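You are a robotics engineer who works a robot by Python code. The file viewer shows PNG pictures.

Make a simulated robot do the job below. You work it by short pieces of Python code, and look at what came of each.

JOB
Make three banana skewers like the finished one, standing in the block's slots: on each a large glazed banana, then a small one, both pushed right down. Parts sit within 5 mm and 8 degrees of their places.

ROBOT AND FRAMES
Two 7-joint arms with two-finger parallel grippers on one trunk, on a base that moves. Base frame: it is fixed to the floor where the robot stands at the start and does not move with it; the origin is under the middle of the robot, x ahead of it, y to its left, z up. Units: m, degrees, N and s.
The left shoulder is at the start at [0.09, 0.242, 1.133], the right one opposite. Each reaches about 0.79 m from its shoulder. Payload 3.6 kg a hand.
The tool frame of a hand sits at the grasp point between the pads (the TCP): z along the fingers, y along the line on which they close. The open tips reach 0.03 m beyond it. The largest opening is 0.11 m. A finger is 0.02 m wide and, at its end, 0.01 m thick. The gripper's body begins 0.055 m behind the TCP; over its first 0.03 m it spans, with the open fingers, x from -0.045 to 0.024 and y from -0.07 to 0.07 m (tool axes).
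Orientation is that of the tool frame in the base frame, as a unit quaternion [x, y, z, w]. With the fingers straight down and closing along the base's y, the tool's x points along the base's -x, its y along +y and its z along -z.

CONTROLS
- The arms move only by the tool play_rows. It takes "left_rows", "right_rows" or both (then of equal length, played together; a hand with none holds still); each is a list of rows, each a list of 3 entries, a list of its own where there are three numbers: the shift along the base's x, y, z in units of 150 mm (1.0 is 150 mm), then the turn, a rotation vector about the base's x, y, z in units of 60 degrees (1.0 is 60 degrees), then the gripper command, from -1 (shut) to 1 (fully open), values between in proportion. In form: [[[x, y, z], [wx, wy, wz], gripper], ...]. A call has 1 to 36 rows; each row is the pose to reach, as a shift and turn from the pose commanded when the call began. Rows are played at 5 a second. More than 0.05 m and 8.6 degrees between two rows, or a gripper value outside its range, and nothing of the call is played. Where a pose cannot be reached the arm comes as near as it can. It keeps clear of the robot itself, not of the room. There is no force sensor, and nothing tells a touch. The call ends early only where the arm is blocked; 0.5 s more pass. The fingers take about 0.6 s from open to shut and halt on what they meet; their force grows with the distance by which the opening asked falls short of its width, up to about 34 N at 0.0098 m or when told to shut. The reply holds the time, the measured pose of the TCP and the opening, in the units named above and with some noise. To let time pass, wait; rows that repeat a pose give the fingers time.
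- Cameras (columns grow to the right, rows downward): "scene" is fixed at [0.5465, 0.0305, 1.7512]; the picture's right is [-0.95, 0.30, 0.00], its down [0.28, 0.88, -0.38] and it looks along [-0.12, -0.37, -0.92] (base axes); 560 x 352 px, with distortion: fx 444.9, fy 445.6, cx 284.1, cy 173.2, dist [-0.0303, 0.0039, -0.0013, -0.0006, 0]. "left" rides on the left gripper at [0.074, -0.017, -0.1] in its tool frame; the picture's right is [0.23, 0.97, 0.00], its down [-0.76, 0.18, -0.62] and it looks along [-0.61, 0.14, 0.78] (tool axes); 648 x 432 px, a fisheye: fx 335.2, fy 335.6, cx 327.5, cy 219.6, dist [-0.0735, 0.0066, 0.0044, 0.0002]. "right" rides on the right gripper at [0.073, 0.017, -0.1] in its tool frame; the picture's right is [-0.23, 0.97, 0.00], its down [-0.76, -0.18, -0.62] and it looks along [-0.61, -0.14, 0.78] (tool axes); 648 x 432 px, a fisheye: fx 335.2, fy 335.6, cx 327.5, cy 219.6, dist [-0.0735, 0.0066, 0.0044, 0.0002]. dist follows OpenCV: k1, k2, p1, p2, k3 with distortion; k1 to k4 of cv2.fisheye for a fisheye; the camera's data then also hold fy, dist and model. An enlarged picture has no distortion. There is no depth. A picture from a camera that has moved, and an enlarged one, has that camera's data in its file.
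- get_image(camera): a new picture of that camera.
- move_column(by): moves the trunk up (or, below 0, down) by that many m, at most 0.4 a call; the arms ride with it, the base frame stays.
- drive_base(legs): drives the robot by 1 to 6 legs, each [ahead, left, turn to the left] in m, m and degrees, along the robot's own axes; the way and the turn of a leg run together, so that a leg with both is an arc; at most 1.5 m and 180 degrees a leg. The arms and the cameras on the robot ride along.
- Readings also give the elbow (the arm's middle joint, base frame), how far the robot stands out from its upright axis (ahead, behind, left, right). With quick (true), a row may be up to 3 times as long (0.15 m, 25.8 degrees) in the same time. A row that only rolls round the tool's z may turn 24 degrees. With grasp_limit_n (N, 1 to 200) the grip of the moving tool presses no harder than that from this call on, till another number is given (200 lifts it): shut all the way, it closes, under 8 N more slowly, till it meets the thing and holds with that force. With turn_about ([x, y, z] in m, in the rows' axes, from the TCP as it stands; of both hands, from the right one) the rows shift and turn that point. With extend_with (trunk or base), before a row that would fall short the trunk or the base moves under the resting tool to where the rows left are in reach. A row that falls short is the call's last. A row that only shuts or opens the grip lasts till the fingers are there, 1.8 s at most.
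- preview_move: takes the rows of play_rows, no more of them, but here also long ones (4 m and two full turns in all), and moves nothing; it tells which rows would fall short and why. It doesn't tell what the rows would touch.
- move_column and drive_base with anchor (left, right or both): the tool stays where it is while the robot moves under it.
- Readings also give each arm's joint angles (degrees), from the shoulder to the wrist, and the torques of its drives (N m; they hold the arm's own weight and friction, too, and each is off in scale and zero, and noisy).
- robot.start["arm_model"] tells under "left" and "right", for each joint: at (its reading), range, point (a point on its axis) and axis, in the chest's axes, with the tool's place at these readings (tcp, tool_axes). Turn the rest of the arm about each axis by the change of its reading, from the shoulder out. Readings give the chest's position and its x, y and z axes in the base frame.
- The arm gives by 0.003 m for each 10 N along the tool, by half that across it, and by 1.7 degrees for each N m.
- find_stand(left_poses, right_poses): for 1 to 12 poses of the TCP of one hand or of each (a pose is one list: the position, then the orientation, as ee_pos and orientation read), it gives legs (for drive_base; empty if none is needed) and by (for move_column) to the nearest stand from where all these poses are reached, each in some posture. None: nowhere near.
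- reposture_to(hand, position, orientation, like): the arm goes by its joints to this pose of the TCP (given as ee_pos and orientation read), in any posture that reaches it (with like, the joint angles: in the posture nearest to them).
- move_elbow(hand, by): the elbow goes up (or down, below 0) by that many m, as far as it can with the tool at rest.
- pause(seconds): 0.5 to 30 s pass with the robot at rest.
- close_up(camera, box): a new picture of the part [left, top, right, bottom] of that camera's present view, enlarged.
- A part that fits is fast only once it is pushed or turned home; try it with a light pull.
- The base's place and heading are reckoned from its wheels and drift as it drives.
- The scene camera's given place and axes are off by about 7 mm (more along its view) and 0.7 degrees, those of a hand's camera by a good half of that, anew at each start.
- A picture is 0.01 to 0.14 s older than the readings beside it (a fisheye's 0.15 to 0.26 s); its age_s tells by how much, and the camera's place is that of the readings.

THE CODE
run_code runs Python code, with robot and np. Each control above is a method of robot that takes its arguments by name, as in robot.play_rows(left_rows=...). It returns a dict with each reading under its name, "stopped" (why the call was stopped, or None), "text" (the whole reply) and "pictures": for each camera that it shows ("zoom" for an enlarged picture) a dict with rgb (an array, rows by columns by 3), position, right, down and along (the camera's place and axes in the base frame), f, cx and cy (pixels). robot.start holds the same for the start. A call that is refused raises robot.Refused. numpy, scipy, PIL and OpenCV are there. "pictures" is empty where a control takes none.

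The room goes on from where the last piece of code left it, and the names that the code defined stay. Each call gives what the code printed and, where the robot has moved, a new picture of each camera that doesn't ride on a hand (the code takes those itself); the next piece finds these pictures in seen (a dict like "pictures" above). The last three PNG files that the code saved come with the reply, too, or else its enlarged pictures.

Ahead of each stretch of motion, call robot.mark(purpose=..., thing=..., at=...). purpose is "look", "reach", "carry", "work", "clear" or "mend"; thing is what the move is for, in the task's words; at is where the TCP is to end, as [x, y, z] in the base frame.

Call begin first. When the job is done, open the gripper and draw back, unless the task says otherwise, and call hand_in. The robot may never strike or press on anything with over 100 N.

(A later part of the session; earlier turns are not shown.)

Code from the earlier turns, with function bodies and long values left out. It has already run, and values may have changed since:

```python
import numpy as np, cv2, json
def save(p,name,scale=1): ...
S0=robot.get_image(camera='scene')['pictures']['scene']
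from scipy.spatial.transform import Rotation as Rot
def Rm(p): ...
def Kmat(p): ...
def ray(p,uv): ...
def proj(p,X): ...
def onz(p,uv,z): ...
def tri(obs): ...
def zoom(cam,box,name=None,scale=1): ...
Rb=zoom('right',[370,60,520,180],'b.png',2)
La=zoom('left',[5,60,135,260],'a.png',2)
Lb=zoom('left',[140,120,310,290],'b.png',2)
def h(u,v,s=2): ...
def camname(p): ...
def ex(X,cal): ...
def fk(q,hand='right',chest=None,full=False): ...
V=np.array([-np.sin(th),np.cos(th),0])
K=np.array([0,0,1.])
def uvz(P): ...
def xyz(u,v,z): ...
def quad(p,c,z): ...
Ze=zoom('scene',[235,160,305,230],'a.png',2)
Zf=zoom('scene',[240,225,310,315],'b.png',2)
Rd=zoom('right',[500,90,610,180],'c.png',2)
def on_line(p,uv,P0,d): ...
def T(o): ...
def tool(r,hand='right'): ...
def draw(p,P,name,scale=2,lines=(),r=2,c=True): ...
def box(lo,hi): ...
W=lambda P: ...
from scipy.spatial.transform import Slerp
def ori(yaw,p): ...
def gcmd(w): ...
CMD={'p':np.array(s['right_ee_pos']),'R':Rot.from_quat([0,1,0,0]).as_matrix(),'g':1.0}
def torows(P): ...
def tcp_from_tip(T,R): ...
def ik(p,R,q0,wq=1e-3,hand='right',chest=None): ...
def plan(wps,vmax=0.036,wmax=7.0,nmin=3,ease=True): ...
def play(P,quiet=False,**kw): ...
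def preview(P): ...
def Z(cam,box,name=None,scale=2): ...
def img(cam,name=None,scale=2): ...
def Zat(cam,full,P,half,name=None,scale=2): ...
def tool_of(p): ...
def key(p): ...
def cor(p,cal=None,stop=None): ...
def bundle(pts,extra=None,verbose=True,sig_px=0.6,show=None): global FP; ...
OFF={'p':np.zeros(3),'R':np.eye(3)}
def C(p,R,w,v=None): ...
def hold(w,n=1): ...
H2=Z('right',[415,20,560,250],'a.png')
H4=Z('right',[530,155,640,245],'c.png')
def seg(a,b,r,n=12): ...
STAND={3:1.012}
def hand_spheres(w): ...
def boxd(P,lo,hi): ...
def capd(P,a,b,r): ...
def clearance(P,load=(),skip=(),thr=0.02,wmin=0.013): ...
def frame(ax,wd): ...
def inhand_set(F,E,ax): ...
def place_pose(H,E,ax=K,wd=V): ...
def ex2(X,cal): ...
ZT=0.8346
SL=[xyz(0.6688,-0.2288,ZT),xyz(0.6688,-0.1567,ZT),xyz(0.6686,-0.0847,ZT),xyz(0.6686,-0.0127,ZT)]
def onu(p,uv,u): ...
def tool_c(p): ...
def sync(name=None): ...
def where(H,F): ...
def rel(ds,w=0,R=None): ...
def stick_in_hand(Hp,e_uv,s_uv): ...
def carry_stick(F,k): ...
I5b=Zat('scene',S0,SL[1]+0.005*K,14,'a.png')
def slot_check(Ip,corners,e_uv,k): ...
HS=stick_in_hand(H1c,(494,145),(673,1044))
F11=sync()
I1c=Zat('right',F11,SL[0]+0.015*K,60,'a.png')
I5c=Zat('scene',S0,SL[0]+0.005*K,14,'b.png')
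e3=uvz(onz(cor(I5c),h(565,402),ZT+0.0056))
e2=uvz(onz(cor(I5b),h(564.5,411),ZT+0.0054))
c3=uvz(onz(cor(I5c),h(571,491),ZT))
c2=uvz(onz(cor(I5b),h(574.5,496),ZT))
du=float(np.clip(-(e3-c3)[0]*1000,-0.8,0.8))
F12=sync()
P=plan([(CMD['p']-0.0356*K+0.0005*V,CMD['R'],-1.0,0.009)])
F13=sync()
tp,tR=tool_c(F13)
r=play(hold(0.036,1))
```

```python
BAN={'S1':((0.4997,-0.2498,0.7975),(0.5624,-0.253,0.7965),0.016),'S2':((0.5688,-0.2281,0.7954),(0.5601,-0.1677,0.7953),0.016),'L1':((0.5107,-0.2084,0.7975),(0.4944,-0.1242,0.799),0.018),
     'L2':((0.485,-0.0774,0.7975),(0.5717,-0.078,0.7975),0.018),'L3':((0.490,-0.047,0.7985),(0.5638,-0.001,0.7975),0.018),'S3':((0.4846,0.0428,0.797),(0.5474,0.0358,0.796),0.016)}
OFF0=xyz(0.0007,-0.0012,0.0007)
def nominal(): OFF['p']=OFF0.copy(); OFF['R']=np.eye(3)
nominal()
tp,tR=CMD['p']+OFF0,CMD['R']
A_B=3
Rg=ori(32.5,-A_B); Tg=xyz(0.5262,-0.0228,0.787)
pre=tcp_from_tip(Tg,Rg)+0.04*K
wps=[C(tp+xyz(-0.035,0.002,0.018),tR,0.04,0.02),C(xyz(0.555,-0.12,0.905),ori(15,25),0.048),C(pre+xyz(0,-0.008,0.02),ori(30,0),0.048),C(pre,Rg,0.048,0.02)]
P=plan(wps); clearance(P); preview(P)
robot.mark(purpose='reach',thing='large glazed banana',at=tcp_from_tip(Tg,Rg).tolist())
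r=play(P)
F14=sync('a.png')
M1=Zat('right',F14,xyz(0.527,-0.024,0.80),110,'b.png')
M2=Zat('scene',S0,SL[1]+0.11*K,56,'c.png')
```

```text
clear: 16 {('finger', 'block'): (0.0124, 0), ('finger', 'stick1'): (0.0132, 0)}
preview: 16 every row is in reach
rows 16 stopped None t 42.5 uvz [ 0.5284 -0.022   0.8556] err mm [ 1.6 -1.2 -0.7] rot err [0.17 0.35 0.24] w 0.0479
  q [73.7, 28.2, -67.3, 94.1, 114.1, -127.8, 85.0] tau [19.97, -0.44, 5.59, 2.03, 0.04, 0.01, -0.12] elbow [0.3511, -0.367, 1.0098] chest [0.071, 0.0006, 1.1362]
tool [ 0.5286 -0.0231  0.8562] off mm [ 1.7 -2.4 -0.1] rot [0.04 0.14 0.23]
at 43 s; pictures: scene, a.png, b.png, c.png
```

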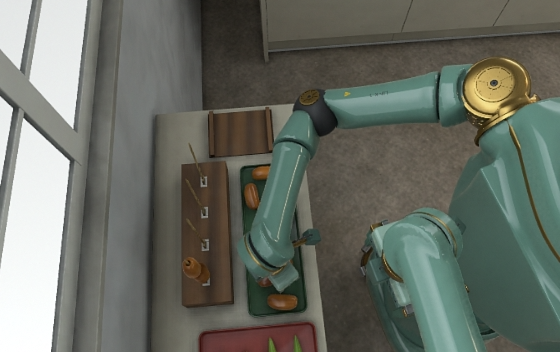

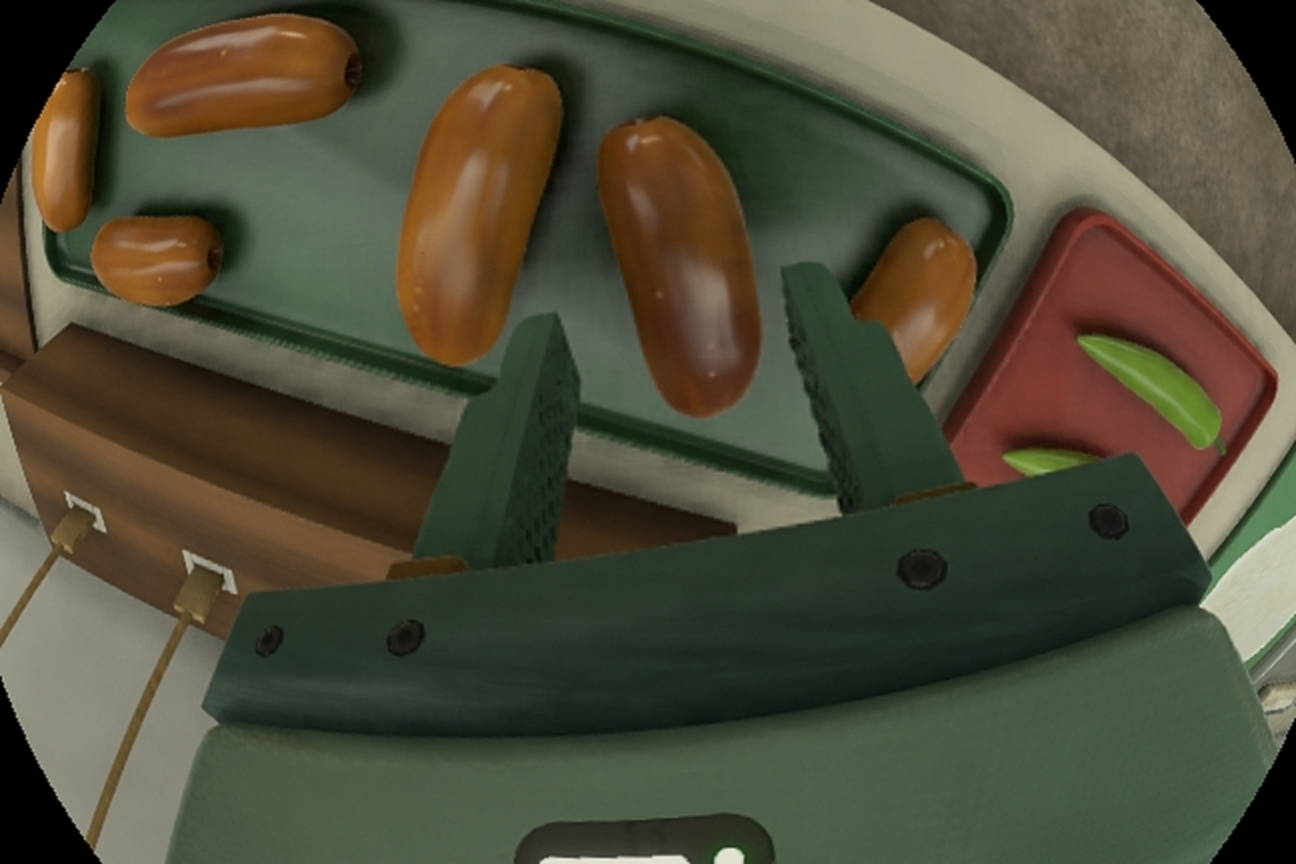

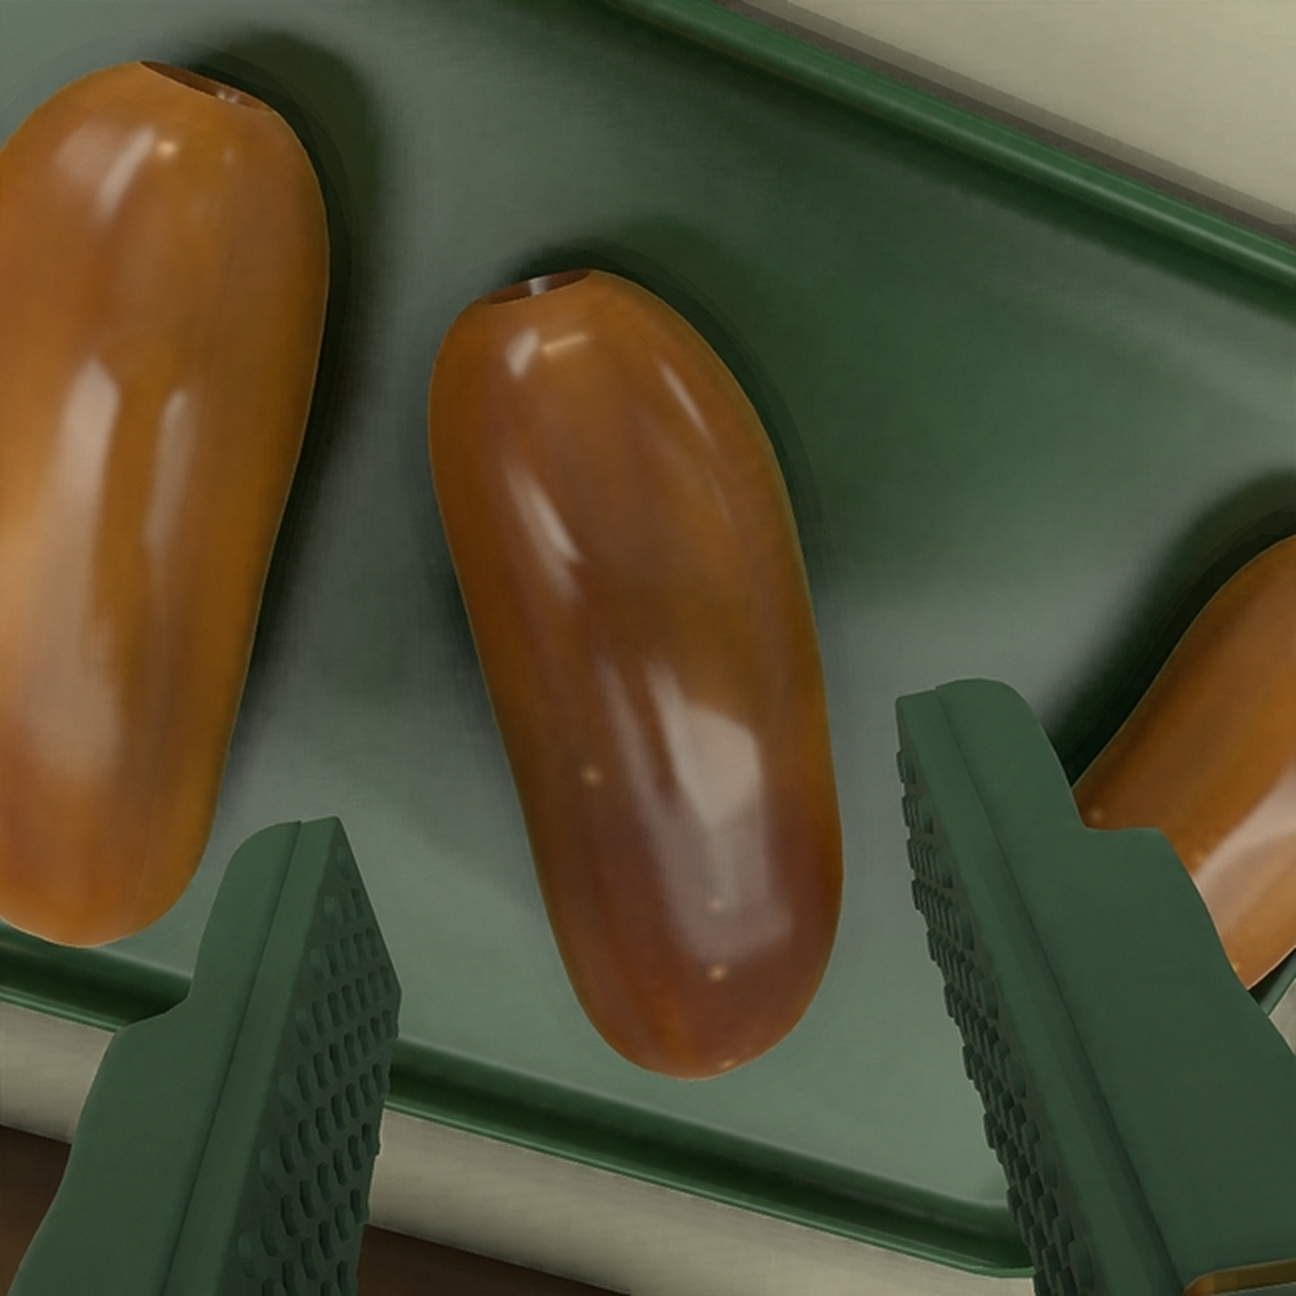

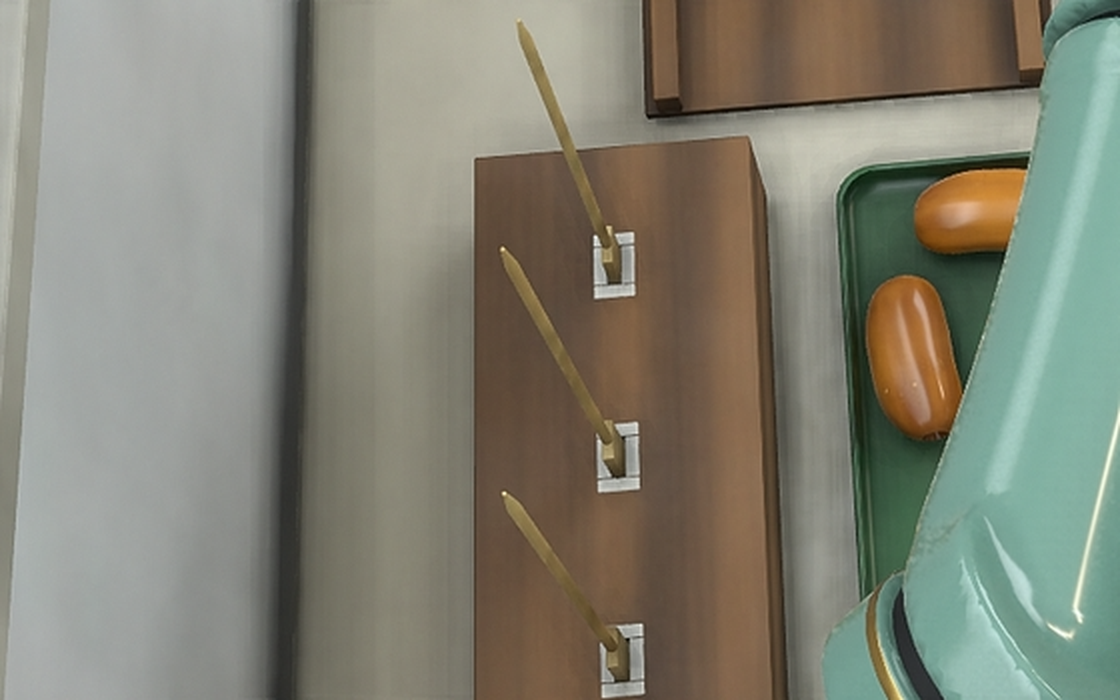

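```python
from scipy import ndimage as ndi
def mask_ban(p,seed):
    a=p['rgb'].astype(float); m=(a[...,0]>a[...,1]*1.13)&(a[...,0]>a[...,2]*1.25)&(a[...,0]>35)
    m=ndi.binary_fill_holes(ndi.binary_closing(m,iterations=2)); lab,n=ndi.label(m)
    l=lab[int(seed[1]),int(seed[0])]; assert l>0
    return lab==l
def outline(p,Pc,z):
    m=mask_ban(p,proj(cor(p),Pc)); c=max(cv2.findContours(m.astype(np.uint8),cv2.RETR_EXTERNAL,cv2.CHAIN_APPROX_NONE)[0],key=len).reshape(-1,2)
    return uvz(onz(cor(p),c,z))[:,:2],c
def profile(o,c0,yaw,ss=(-35,-25,-15,-10,-5,0,5,10,15,25,35)):
    d=np.array([np.cos(np.radians(yaw)),np.sin(np.radians(yaw))]); n=np.array([-d[1],d[0]])
    a=(o-c0)@d*1000; b=(o-c0)@n*1000
    print('extent',round(a.min(),1),round(a.max(),1),'end y',round(b[a<a.min()+1].mean(),1),round(b[a>a.max()-1].mean(),1))
    for s_ in ss:
        k=np.abs(a-s_)<0.8
        if k.sum()>1: print(s_,'lo %.1f hi %.1f mid %.1f w %.1f'%(b[k].min(),b[k].max(),(b[k].min()+b[k].max())/2,np.ptp(b[k])))
o,c=outline(M1,xyz(0.527,-0.024,0.80),0.798); profile(o,np.array([0.5262,-0.0228]),32.5)
print('L3 near',T([(M1,h(533,287)),(Rd,h(475,607)),(Lb,h(593,308))]),'hole w',np.linalg.norm(np.diff(quad(M1,[(474,304),(594,269)],0.7985),axis=0)))
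print('L2 near',T([(M1,h(207,87)),(Rd,h(335,582)),(Zf,h(693,157))]))
print('tips',uvz(onz(cor(M2),[h(519,21),h(502.5,250),h(504.5,493)],1.030)))
M3=Z('right',[10,0,200,170],'a.png')
M4=Z('right',[180,20,300,195],'b.png')
M5=Z('right',[410,90,520,200],'c.png')
```

```text
extent -43.6 44.5 end y -0.9 -1.1
-35 lo -13.7 hi 13.7 mid -0.0 w 27.4
-25 lo -14.9 hi 17.6 mid 1.4 w 32.5
-15 lo -14.9 hi 18.7 mid 1.9 w 33.6
-10 lo -14.8 hi 19.0 mid 2.1 w 33.8
-5 lo -14.7 hi 19.3 mid 2.3 w 34.0
0 lo -14.6 hi 19.3 mid 2.4 w 33.9
5 lo -14.4 hi 19.1 mid 2.4 w 33.5
10 lo -14.5 hi 19.0 mid 2.2 w 33.6
15 lo -14.7 hi 19.0 mid 2.1 w 33.7
25 lo -14.3 hi 17.8 mid 1.7 w 32.1
35 lo -12.7 hi 13.9 mid 0.6 w 26.6
L3 near (array([ 0.4902, -0.0466,  0.7987]), array([0.5, 0.4, 0.3])) hole w 0.011228485682207384
L2 near (array([ 0.4852, -0.0776,  0.7977]), array([0.6, 0.2, 0.4]))
tips [[ 0.6645 -0.2271  1.03  ]
 [ 0.6695 -0.155   1.03  ]
 [ 0.6691 -0.0833  1.03  ]]
at 43 s; pictures: a.png, b.png, c.png
```

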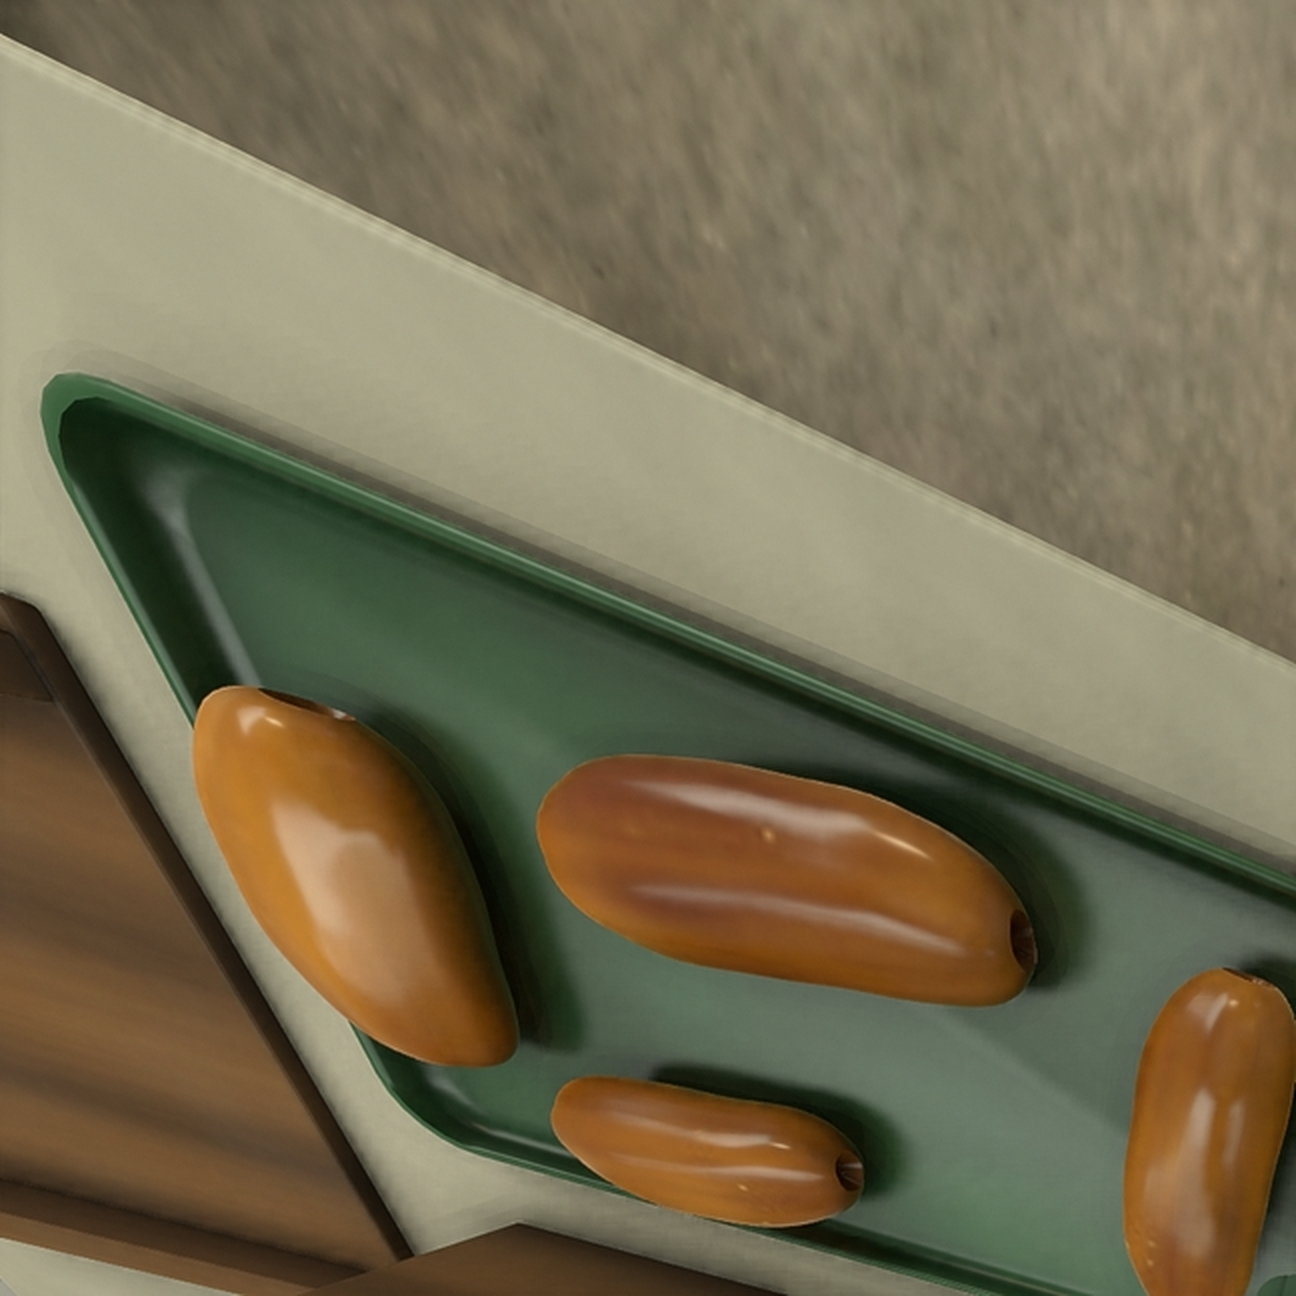

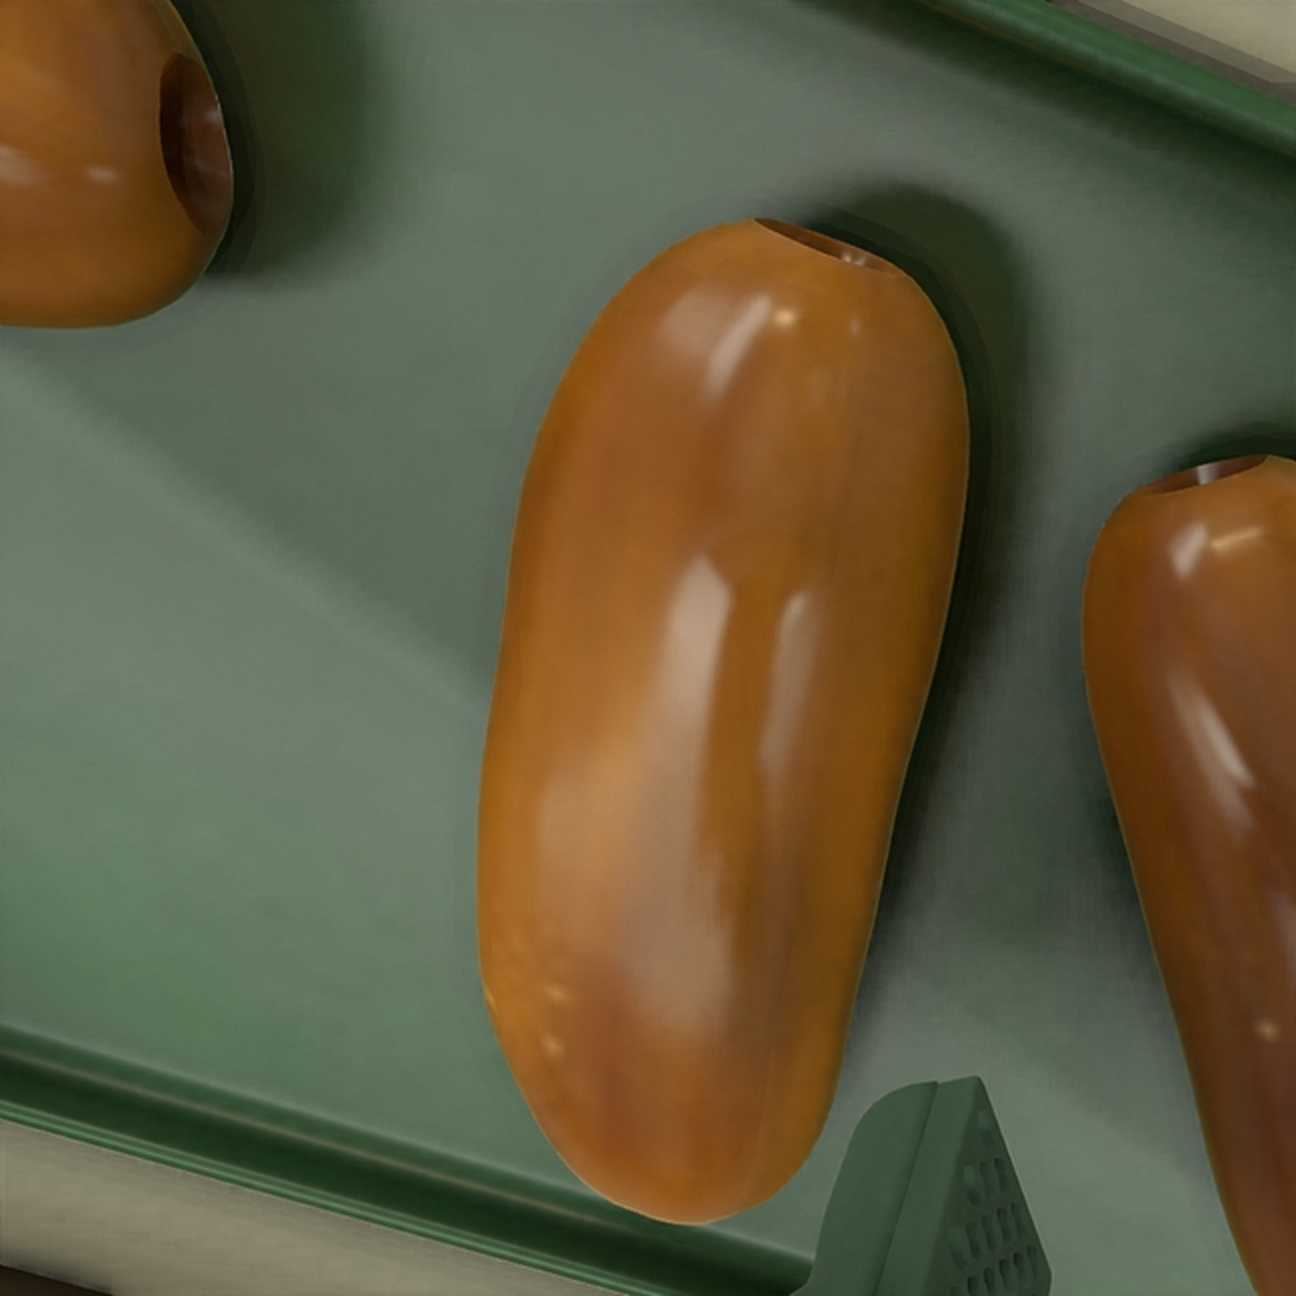

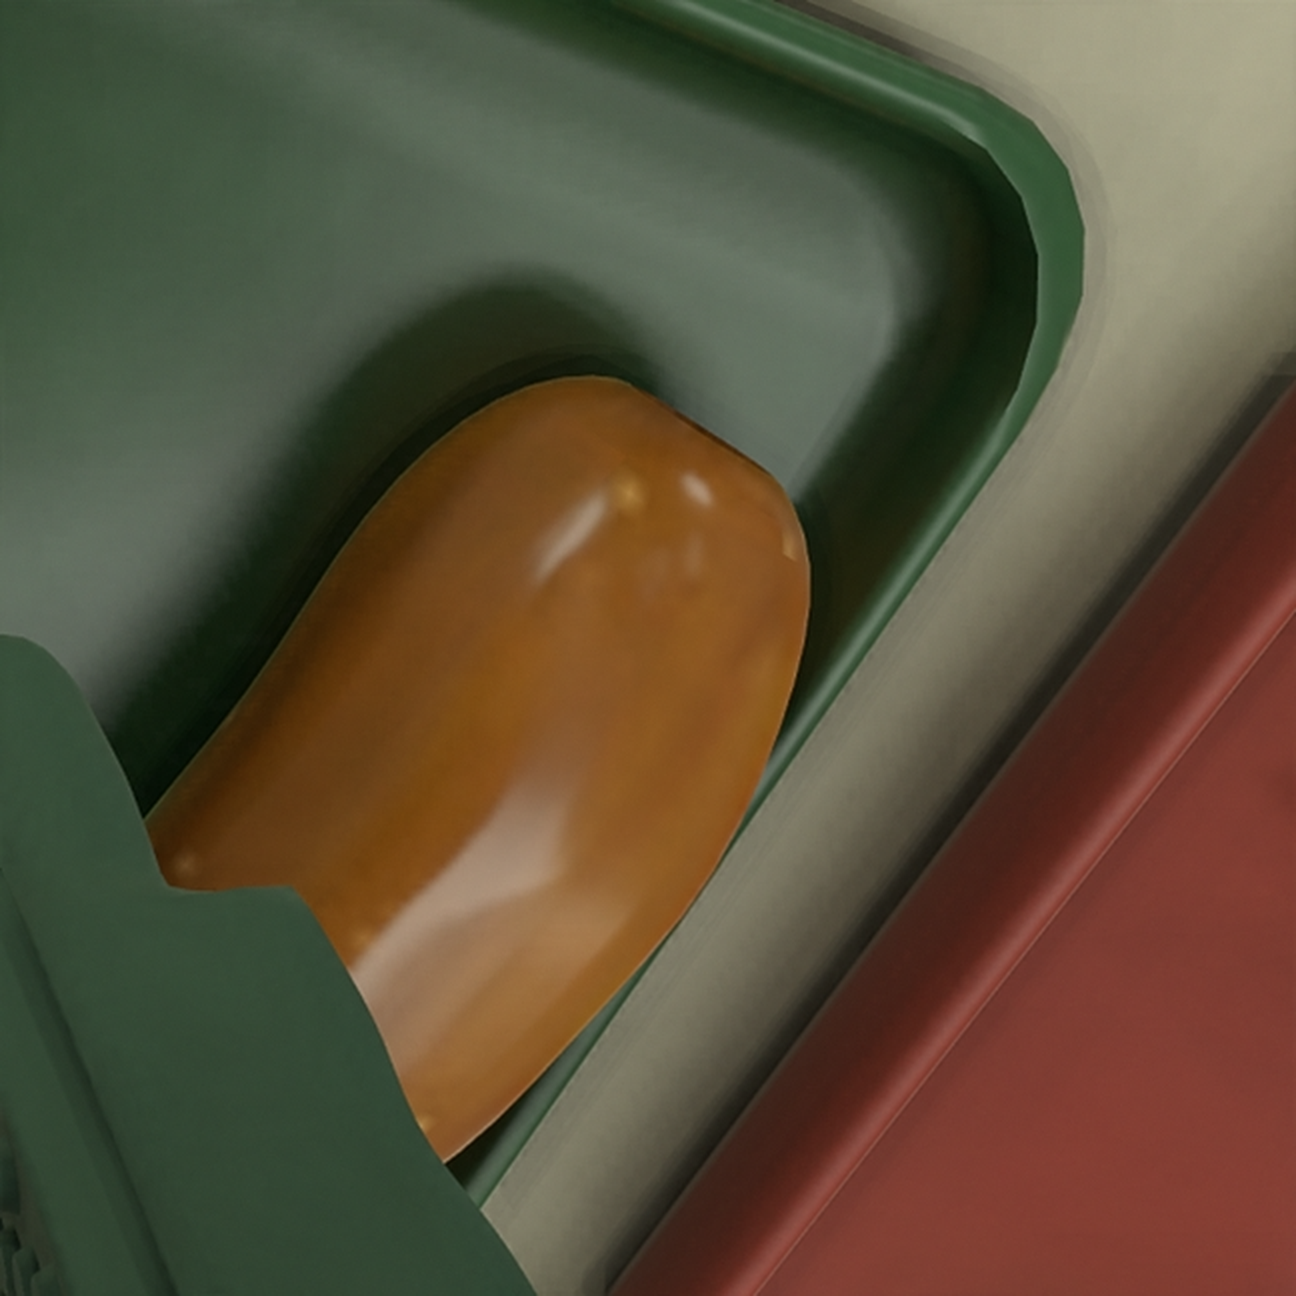

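```python
sync(); OFF['p']=OFF['p']+K*(0.0003-OFF['p'][2])
n_=xyz(-np.sin(np.radians(32.5)),np.cos(np.radians(32.5)),0)
Tg=xyz(0.5262,-0.0228,0.787)+0.0023*n_
g=C(tcp_from_tip(Tg,Rg),Rg,0.046,0.016)
P=plan([g]); clearance(P,skip=('L3',)); P+=[(g[0],g[1],-1.0)]
r=play(P,grasp_limit_n=20)
```

```text
tool [ 0.5286 -0.0231  0.8562] off mm [ 1.7 -2.4 -0.1] rot [0.04 0.14 0.23]
clear: 4 {('finger', 'L2'): (0.0066, 2), ('finger', 'S3'): (0.012, 3), ('finger', 'table'): (0.0058, 3)}
rows 5 stopped None t 44.8 uvz [ 0.5252 -0.0182  0.8183] err mm [ 0.7 -0.5  1.6] rot err [0.08 0.18 0.  ] w 0.0288
  q [68.9, 26.7, -67.0, 91.8, 106.2, -123.6, 81.1] tau [19.62, -0.54, 4.44, 2.37, 0.36, 0.0, 0.02] elbow [0.3409, -0.3578, 0.9856] chest [0.071, 0.0006, 1.1362]
at 45 s; pictures: scene
```

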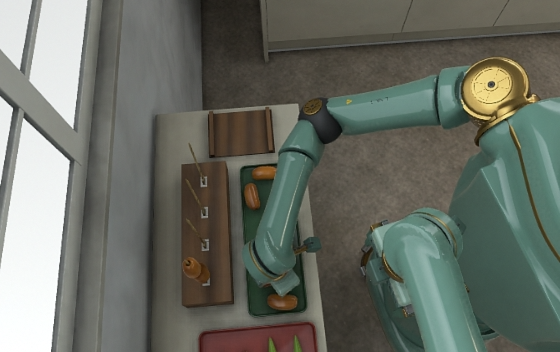

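```python
F15=sync()
N1=Zat('right',F15,xyz(0.52,-0.028,0.80),125,'a.png')
N2=Zat('right',F15,xyz(0.490,-0.0466,0.7987),45,'b.png')
```

```text
tool [ 0.5251 -0.0192  0.8178] off mm [ 0.5 -1.5  1.1] rot [0.01 0.07 0.07]
at 45 s; pictures: a.png, b.png
```

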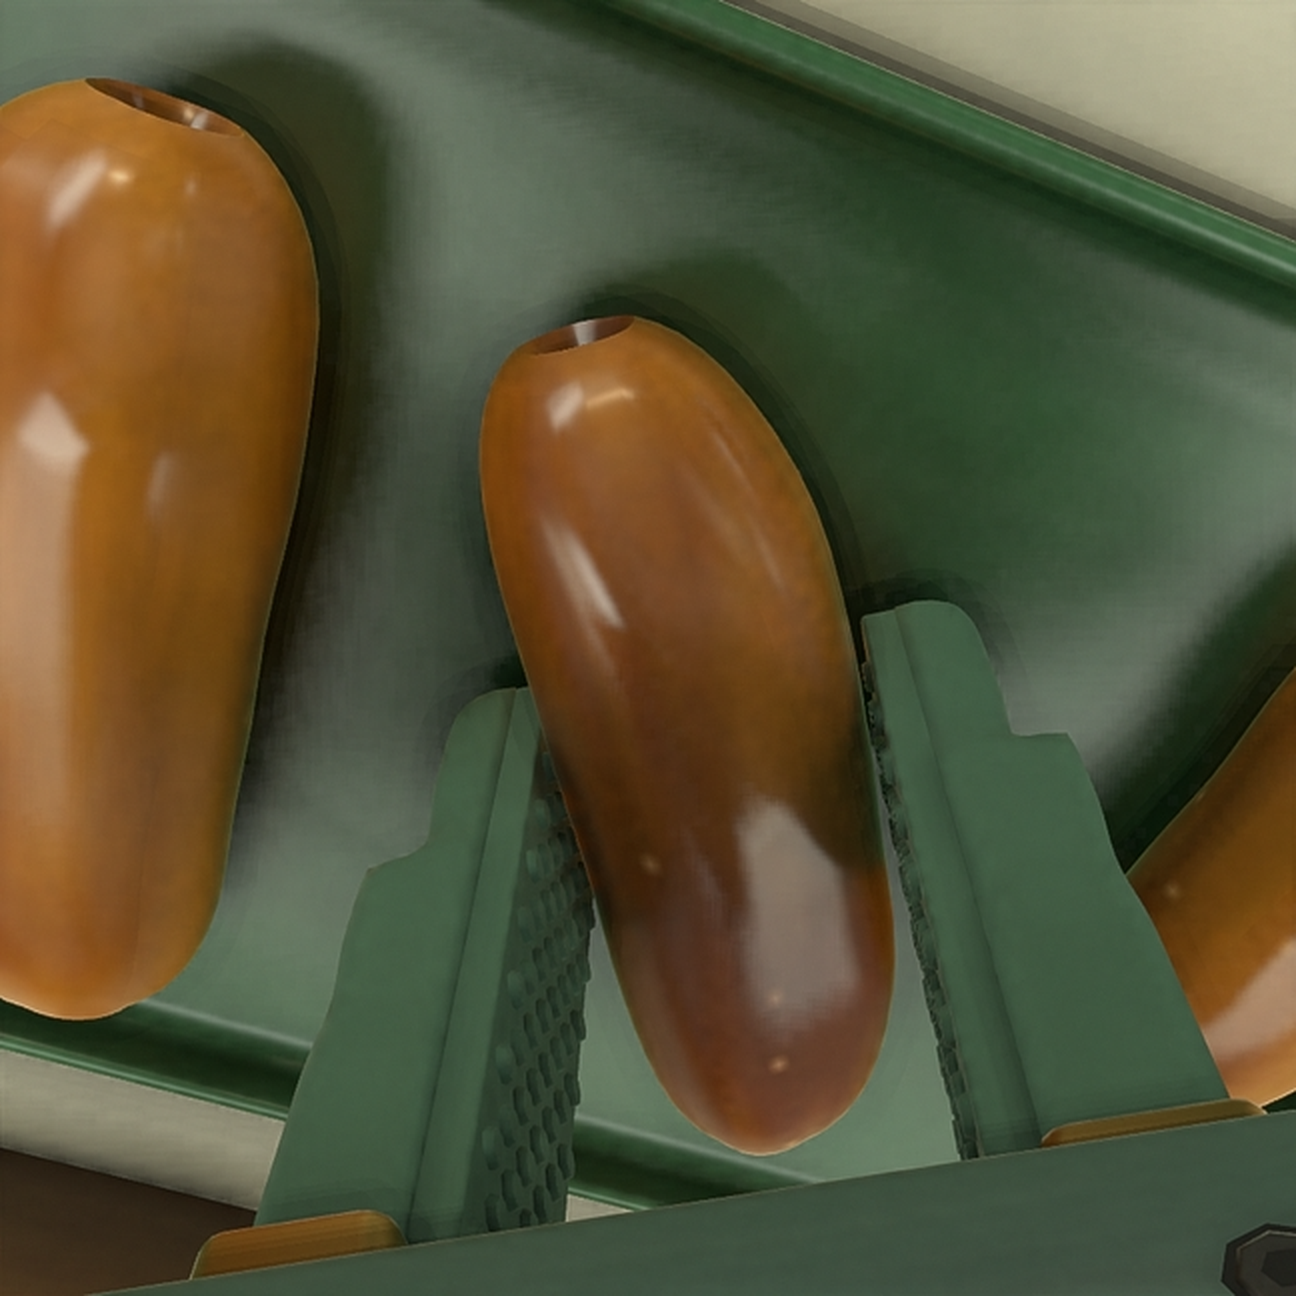

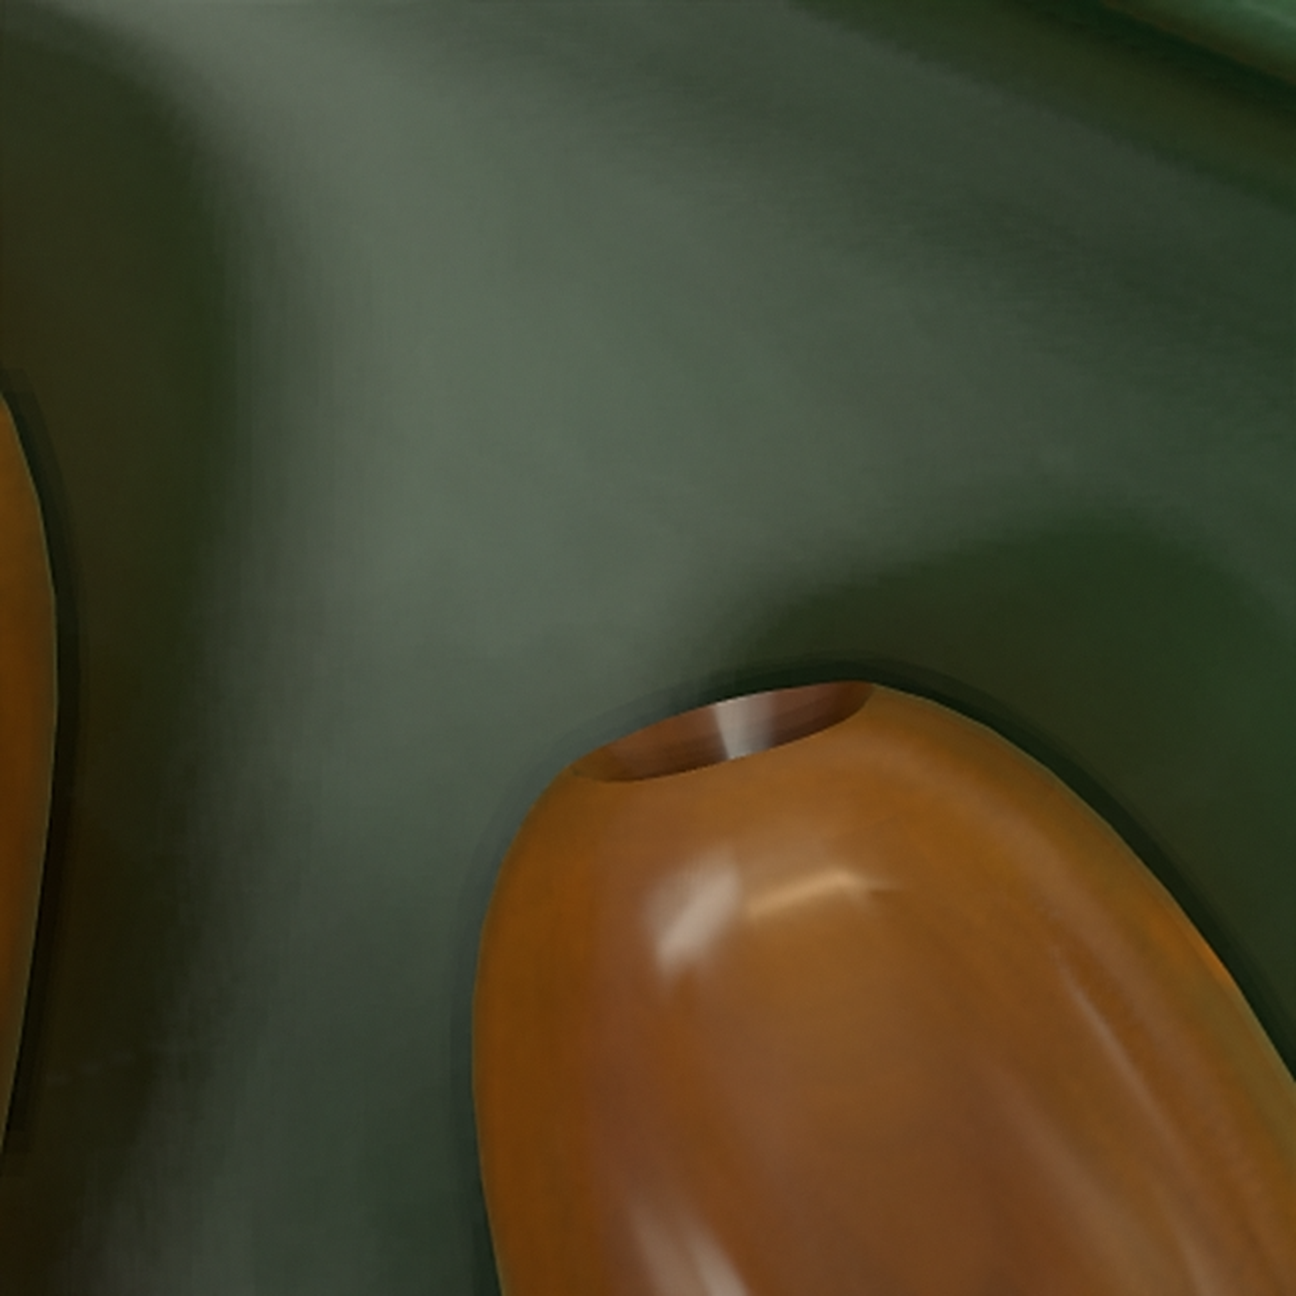

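```python
e=quad(N2,[(571,773),(876,686)],0.7985); print(e,np.linalg.norm(e[0]-e[1]),e.mean(0))
o,c=outline(N1,xyz(0.527,-0.024,0.80),0.798); profile(o,np.array([0.5262,-0.0228]),32.5)
Eb=xyz(*e.mean(0)); axb=xyz(np.cos(np.radians(32.5)),np.sin(np.radians(32.5)),0)
tp,tR=tool_c(N2); HB={'E':tR.T@(Eb-tp),'ax':tR.T@axb}; print(HB)
ZTIP=1.030
TIP=[xyz(0.6645,-0.2280,ZTIP),xyz(0.6692,-0.1558,ZTIP),xyz(0.6691,-0.0838,ZTIP)]
LL,LS=0.0865,0.062
def bload(H,L): return seg(H['E']+0.014*H['ax'],H['E']+(L-0.014)*H['ax'],0.017,6)
def carry_ban(H,k,L,yaw0,gap=0.008,mid=None):
    nominal(); tp,tR=CMD['p']+OFF0,CMD['R']
    ph,Rh=place_pose(H,TIP[k]+gap*K)
    sl=Slerp([0,1],Rot.from_matrix([tR,Rh]))
    a=uvz(tp); b=uvz(ph)
    m=xyz(0.5*(a[0]+b[0])-0.025,0.45*a[1]+0.55*b[1],0.985) if mid is None else mid
    wps=[C(tp+0.04*K,sl(0.03).as_matrix(),0,0.025),C(m,sl(0.52).as_matrix(),0),C(ph+xyz(-0.018,0,0.014),sl(0.95).as_matrix(),0),C(ph+0.006*K,Rh,0,0.015),C(ph,Rh,0,0.008)]
    return plan(wps),ph
BAN.pop('L3')
P,ph=carry_ban(HB,1,LL,32.5); clearance(P,bload(HB,LL),wmin=0.03); preview(P)
```

```text
[[ 0.4927 -0.0493  0.7985]
 [ 0.487  -0.041   0.7985]] 0.010092456536397945 [ 0.4898 -0.0452  0.7985]
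extent -43.5 49.2 end y 1.0 -1.1
-35 lo -10.5 hi 13.6 mid 1.5 w 24.1
-25 lo -12.0 hi 17.3 mid 2.6 w 29.3
-15 lo -12.0 hi 18.0 mid 3.0 w 30.0
-10 lo -12.0 hi 18.6 mid 3.3 w 30.6
-5 lo -12.0 hi 17.9 mid 2.9 w 29.9
0 lo -12.3 hi 16.9 mid 2.3 w 29.2
5 lo -12.8 hi 16.6 mid 1.9 w 29.4
10 lo -12.1 hi 16.5 mid 2.2 w 28.7
15 lo -11.8 hi 17.9 mid 3.0 w 29.7
25 lo -12.2 hi 17.2 mid 2.5 w 29.4
35 lo -11.5 hi 14.5 mid 1.5 w 26.0
{'E': array([ 0.0426, -0.0031,  0.0215]), 'ax': array([-0.9987,  0.0028, -0.0516])}
clear: 18 {('load', 'table'): (0.0056, 0), ('finger', 'table'): (0.0113, 0), ('load', 'L2'): (0.0056, 0), ('finger', 'L2'): (0.0151, 0), ('load', 'S3'): (0.0138, 0), ('finger', 'S3'): (0.0173, 0), ('cam', 'lefthand'): (0.0164, 4), ('load', 'stick2'): (-0.0036, 17)}
preview: 18 every row is in reach
at 45 s; pictures: scene
```

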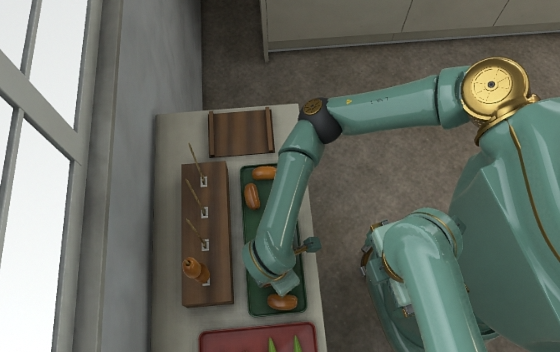

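```python
HB['E'][1]=-0.0034
P,ph=carry_ban(HB,1,LL,32.5,mid=xyz(0.585,-0.125,0.975)); clearance(P,bload(HB,LL),wmin=0.03,thr=0.03); preview(P)
robot.mark(purpose='carry',thing='large glazed banana',at=(ph-0.18*K).tolist())
r=play(P,grasp_limit_n=12)
```

```text
clear: 18 {('load', 'table'): (0.0057, 0), ('finger', 'table'): (0.0113, 0), ('load', 'L2'): (0.0054, 0), ('finger', 'L2'): (0.0151, 0), ('load', 'S3'): (0.0141, 0), ('finger', 'S3'): (0.0173, 0), ('cam', 'lefthand'): (0.0234, 3), ('load', 'stick2'): (-0.0036, 17), ('finger', 'stick2'): (0.0271, 11)}
preview: 18 every row is in reach
rows 18 stopped None t 48.6 uvz [ 0.6501 -0.1512  1.0814] err mm [0.9 0.1 0.4] rot err [-0.23 -0.03  0.27] w 0.0284
  q [58.9, 52.8, -48.0, 125.5, 17.7, -89.4, 96.3] tau [16.36, 3.33, 5.55, 1.61, -1.16, -0.22, -0.05] elbow [0.2547, -0.4778, 1.0089] chest [0.0709, 0.0006, 1.1365]
at 49 s; pictures: scene
```

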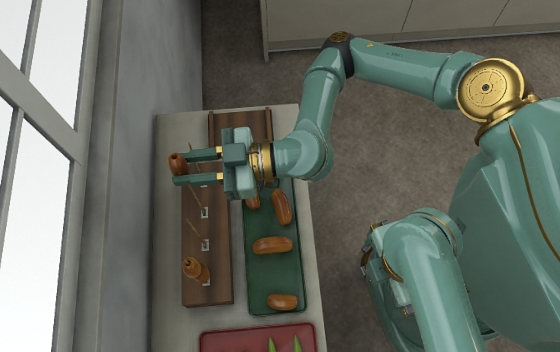

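```python
F16=sync('a.png'); print(where(HB,F16))
O1=Zat('right',F16,TIP[1]+0.004*K,50,'b.png')
O2=Zat('scene',S0,TIP[1]+0.0*K,34,'c.png')
```

```text
tool [ 0.65   -0.1524  1.0814] off mm [ 0.8 -1.1  0.4] rot [-0.41 -0.11  0.17]
(array([ 0.6694, -0.1559,  1.0378]), array([-0.002 ,  0.0071,  1.    ]))
at 49 s; pictures: a.png, b.png, c.png
```

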